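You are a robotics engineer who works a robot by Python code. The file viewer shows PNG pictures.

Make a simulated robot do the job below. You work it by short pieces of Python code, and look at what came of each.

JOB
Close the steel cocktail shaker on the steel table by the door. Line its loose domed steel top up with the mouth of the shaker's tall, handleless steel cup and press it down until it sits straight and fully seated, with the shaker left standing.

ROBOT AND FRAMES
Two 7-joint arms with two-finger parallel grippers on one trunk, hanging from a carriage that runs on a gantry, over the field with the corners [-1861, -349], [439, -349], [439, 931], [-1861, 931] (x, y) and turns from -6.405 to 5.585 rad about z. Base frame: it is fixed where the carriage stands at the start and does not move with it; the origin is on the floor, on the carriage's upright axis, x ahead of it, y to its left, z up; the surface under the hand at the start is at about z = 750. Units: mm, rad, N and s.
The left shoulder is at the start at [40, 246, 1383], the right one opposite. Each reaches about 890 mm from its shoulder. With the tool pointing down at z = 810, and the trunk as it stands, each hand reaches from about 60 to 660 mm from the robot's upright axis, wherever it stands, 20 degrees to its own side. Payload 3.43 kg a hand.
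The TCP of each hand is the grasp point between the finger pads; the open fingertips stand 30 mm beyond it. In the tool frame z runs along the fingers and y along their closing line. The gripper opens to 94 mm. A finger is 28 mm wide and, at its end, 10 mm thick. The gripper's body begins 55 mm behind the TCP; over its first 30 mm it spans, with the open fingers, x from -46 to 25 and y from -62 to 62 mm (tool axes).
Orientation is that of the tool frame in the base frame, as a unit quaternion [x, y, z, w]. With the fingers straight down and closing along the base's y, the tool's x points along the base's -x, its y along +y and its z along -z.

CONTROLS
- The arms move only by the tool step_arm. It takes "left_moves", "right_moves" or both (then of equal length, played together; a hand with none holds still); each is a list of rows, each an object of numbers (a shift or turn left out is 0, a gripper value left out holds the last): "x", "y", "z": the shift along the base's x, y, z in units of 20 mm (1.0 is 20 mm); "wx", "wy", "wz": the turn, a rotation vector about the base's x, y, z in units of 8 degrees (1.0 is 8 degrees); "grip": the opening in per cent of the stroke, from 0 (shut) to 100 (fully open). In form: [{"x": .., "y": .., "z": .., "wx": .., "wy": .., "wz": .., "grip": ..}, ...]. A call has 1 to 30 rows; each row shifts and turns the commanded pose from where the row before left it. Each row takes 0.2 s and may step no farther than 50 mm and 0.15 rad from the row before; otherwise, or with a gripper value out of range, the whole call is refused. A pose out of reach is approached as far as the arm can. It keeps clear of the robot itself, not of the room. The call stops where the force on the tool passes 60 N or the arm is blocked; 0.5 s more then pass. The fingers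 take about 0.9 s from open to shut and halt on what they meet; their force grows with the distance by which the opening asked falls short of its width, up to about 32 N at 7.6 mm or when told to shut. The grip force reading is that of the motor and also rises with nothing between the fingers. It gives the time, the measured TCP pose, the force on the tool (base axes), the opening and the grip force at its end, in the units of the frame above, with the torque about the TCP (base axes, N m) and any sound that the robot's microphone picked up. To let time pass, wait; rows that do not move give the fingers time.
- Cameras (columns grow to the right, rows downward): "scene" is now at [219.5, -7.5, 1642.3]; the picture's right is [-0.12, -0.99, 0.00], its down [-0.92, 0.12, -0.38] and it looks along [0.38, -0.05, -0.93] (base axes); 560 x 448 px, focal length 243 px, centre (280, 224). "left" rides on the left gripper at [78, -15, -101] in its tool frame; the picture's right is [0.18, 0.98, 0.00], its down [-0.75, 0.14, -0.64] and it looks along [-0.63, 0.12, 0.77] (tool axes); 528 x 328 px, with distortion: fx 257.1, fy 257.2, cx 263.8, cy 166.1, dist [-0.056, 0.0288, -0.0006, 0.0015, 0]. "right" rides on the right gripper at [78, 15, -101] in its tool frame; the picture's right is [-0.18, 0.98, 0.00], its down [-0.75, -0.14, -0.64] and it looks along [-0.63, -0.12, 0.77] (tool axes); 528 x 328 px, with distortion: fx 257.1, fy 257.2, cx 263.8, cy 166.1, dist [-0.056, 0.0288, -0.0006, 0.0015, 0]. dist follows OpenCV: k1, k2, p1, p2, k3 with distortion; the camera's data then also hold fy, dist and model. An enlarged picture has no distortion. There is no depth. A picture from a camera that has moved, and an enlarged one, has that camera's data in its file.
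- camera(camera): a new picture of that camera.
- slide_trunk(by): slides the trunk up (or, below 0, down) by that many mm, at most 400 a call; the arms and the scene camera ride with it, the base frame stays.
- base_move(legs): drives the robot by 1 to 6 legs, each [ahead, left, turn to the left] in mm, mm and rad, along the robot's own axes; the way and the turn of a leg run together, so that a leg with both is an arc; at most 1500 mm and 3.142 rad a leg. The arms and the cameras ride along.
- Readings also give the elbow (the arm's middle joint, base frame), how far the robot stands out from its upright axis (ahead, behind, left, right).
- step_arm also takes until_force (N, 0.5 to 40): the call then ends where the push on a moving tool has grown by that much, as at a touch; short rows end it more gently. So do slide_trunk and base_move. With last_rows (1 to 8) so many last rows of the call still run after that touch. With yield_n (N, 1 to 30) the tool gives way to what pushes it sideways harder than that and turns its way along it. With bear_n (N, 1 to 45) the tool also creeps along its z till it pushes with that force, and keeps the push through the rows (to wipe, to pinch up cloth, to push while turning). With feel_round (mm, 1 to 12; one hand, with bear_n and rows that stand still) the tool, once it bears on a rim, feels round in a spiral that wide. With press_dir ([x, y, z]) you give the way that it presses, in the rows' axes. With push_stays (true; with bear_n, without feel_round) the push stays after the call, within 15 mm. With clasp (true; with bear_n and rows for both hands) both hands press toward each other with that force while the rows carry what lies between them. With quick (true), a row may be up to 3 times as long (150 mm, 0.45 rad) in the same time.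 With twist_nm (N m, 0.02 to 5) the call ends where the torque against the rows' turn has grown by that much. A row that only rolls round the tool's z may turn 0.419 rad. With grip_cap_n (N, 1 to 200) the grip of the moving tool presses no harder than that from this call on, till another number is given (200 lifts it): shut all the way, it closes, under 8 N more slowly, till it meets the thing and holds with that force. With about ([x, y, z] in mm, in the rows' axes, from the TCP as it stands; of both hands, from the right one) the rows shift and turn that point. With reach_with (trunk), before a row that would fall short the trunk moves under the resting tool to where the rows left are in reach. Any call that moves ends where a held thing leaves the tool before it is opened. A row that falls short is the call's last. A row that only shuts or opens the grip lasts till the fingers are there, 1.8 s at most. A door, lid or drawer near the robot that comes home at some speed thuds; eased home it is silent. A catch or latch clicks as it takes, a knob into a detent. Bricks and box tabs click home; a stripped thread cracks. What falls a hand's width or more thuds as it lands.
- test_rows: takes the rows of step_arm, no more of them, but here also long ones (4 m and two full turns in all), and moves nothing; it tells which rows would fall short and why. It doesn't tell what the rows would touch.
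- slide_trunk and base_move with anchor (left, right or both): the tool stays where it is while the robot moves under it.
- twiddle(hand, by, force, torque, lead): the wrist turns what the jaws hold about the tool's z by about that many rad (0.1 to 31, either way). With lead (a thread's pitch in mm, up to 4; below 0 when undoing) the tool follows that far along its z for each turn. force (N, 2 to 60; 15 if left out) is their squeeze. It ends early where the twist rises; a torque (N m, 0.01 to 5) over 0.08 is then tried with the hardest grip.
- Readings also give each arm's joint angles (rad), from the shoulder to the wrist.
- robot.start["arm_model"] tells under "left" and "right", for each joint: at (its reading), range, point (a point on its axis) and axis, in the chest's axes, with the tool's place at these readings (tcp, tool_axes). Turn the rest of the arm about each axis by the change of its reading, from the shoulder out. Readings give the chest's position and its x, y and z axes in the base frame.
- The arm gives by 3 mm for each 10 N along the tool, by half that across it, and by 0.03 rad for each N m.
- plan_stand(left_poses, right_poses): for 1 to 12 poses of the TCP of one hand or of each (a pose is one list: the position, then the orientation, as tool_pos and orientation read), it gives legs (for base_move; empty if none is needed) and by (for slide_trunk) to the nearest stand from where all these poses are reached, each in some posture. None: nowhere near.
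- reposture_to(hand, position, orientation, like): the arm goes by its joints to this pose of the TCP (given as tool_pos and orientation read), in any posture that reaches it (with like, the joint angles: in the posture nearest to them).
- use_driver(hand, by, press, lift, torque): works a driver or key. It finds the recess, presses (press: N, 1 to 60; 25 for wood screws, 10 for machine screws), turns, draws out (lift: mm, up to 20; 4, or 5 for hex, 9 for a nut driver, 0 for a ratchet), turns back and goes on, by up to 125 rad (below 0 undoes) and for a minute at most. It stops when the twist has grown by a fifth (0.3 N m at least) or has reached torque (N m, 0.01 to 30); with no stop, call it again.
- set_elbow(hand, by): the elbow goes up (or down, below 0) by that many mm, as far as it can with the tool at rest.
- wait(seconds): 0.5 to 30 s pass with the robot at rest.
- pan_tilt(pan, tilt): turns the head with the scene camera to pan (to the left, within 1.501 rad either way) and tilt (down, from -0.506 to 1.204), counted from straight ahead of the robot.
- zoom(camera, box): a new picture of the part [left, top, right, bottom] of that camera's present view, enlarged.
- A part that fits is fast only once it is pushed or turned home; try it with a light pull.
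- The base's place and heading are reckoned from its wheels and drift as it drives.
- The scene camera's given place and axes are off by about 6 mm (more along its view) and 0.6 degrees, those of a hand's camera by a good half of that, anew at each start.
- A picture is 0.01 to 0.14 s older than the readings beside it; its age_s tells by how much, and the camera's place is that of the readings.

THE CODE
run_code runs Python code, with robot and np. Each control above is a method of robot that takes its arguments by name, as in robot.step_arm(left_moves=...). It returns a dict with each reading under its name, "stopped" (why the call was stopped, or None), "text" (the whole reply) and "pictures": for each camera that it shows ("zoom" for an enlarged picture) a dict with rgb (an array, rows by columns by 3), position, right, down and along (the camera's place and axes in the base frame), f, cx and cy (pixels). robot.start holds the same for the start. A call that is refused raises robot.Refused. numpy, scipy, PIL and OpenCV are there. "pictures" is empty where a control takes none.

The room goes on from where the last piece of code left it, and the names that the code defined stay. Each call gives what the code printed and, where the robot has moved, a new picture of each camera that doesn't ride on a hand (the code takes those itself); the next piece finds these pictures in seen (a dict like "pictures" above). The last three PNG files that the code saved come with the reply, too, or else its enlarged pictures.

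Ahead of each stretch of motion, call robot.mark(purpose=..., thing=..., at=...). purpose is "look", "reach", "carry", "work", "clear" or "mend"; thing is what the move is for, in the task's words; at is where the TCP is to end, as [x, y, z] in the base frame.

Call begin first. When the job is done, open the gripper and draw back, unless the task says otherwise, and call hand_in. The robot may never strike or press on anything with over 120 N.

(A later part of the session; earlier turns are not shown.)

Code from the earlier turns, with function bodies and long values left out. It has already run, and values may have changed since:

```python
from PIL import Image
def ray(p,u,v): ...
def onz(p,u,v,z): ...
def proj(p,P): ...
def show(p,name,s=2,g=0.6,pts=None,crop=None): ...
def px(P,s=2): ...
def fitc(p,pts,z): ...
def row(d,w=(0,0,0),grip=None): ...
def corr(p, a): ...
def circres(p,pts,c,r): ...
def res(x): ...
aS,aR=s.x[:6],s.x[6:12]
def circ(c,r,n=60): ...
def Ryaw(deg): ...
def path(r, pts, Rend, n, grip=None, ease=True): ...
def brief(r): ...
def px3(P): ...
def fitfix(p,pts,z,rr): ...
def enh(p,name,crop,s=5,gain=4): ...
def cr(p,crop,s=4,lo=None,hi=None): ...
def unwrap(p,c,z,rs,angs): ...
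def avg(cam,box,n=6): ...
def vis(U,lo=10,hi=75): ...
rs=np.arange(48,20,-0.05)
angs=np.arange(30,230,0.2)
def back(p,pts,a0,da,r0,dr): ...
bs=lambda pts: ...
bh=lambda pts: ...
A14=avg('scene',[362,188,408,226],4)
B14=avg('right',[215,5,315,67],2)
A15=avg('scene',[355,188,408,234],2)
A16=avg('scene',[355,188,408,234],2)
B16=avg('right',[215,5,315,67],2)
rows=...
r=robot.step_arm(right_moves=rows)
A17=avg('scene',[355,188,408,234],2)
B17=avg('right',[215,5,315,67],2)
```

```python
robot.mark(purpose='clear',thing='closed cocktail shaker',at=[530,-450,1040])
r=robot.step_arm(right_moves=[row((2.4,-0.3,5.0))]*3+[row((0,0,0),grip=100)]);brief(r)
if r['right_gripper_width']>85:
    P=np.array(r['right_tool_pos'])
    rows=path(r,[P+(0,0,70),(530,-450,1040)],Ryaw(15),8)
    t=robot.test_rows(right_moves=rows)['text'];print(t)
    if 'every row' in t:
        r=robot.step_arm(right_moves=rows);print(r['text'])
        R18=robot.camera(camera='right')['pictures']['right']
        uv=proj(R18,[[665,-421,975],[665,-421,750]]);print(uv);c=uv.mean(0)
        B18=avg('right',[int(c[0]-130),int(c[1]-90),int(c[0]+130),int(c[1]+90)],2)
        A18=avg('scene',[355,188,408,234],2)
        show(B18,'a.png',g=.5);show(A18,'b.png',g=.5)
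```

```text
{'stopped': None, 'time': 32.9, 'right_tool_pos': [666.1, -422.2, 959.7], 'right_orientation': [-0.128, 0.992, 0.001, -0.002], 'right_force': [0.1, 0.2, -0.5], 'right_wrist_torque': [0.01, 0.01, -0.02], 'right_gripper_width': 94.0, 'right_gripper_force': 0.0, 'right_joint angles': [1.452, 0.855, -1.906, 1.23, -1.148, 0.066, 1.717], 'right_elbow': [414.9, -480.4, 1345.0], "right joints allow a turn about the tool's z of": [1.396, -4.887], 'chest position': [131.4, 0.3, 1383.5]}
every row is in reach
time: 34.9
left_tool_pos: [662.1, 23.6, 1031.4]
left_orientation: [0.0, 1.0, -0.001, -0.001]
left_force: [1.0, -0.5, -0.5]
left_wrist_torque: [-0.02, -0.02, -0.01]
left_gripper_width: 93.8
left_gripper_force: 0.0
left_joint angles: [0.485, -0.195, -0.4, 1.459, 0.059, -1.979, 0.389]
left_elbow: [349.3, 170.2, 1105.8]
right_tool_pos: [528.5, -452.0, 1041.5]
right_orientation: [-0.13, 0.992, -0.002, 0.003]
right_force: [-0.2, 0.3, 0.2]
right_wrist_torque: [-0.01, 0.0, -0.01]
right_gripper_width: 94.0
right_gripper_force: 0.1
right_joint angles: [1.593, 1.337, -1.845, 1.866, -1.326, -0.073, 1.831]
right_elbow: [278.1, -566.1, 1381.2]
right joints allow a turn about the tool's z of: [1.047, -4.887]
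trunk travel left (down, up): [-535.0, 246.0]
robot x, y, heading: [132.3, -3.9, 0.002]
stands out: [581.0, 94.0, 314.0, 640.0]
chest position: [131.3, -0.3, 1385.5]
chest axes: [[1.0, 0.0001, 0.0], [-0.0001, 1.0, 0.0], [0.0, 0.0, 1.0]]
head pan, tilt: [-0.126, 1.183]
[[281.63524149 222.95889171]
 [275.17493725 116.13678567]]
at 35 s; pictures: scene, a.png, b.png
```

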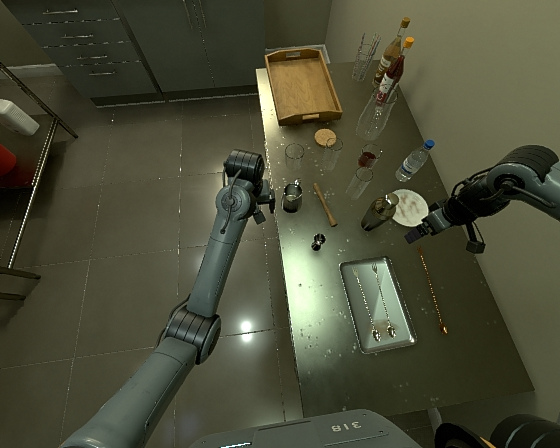

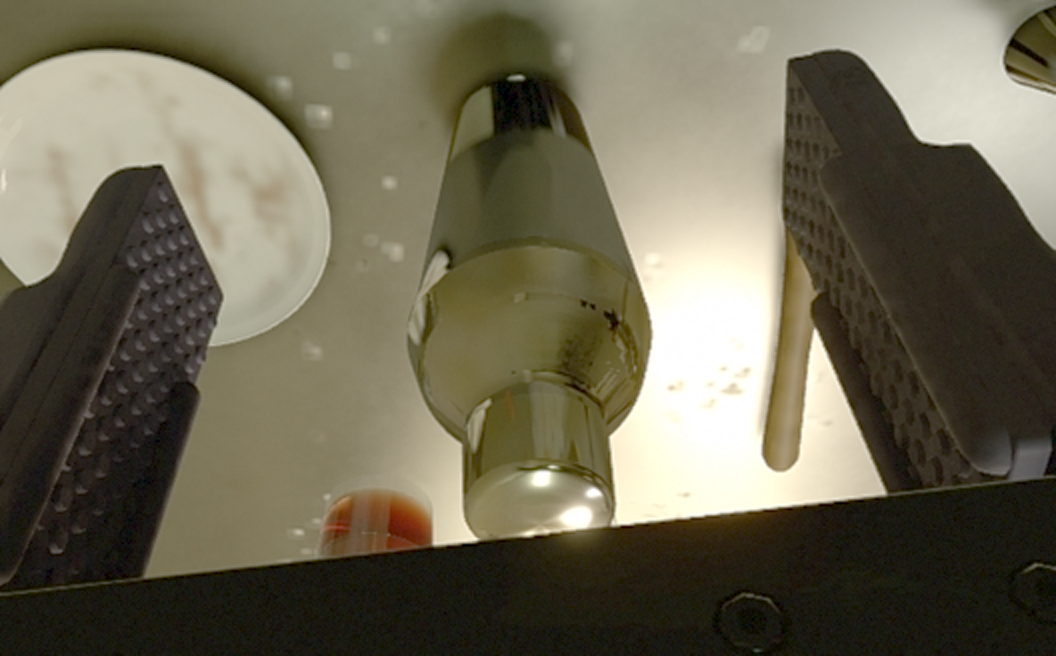

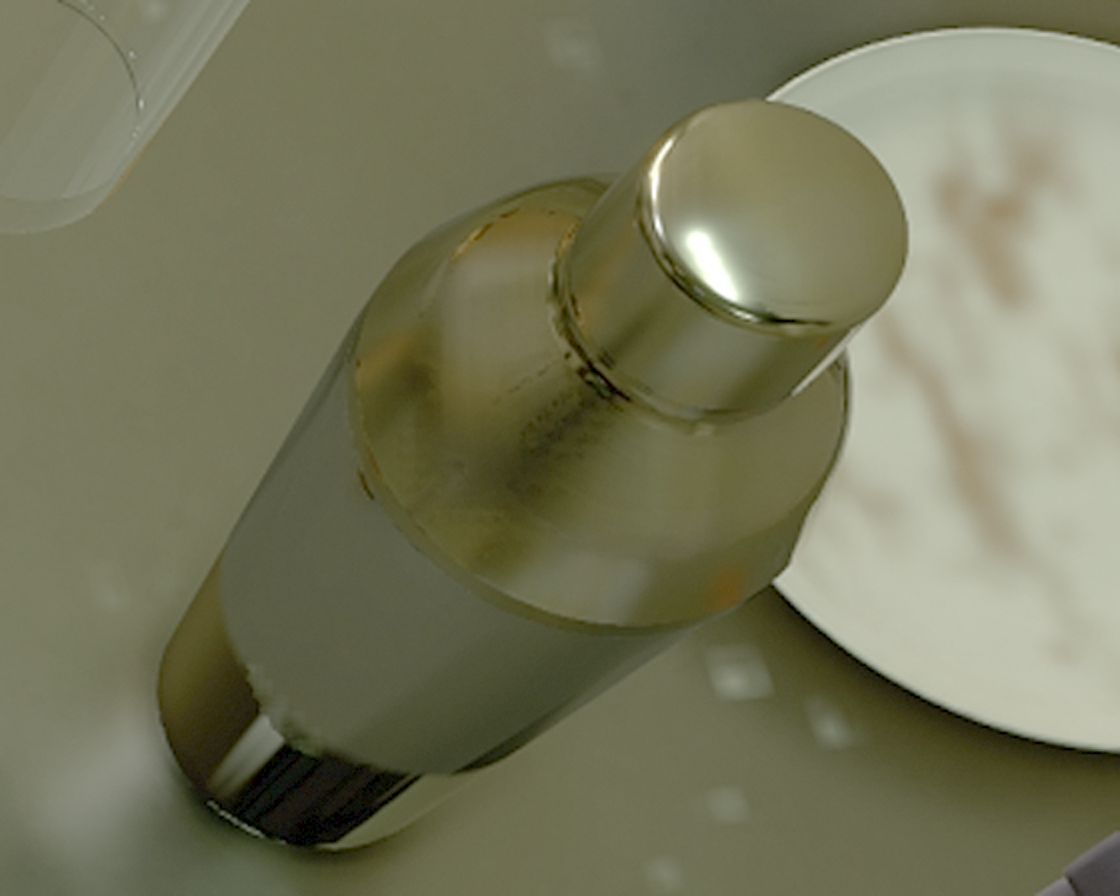

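```python
B19=avg('right',[232,135,328,195],3);show(B19,'a.png',g=.55)
q=corr(A18,aS)
cap18=px([(640,200),(655,148),(700,110),(750,99),(810,113),(865,150),(900,200),(908,250),(890,295)])
up18=px([(358,400),(375,470),(410,520),(460,570),(520,604),(580,622),(640,627)])
print('cap',fitc(q,cap18,969),'shoulder',fitc(q,up18,897))
seam=px([(349,400),(366,472),(405,535),(460,585),(520,617),(580,633),(640,636)])
print('seam',fitc(q,seam,892))
```

```text
cap (array([ 664.9, -421.6,   21.9]), 0.16) shoulder (array([ 663.9, -420.1,   41.6]), 0.17)
seam (array([ 664.2, -420.9,   41.8]), 0.03)
at 35 s; pictures: a.png
```

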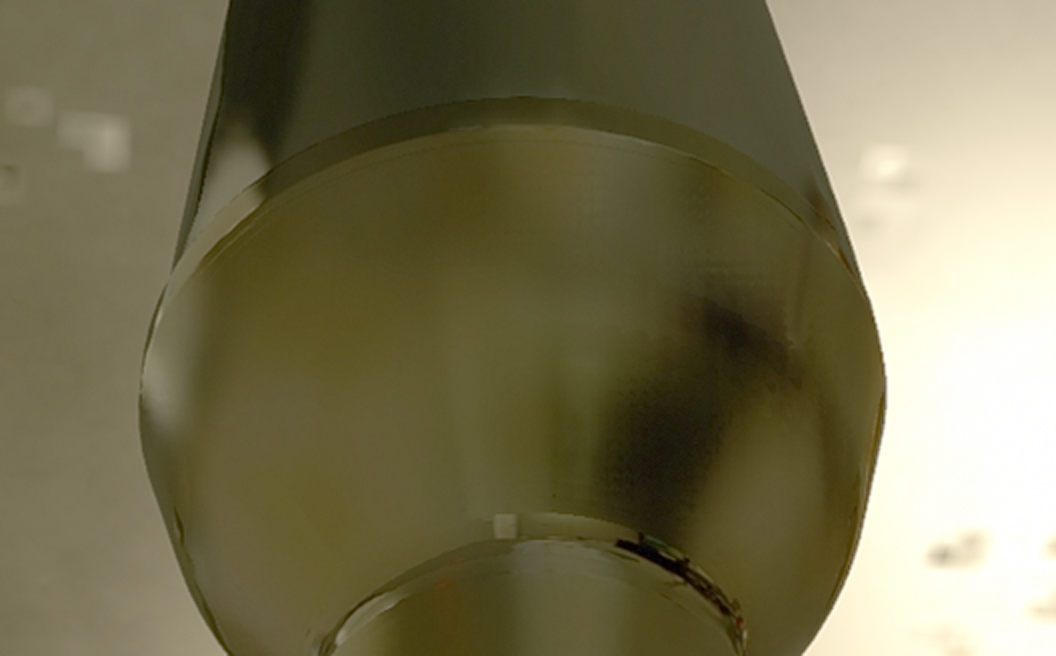

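Request:
hand_in()

```text
Handed in.
```

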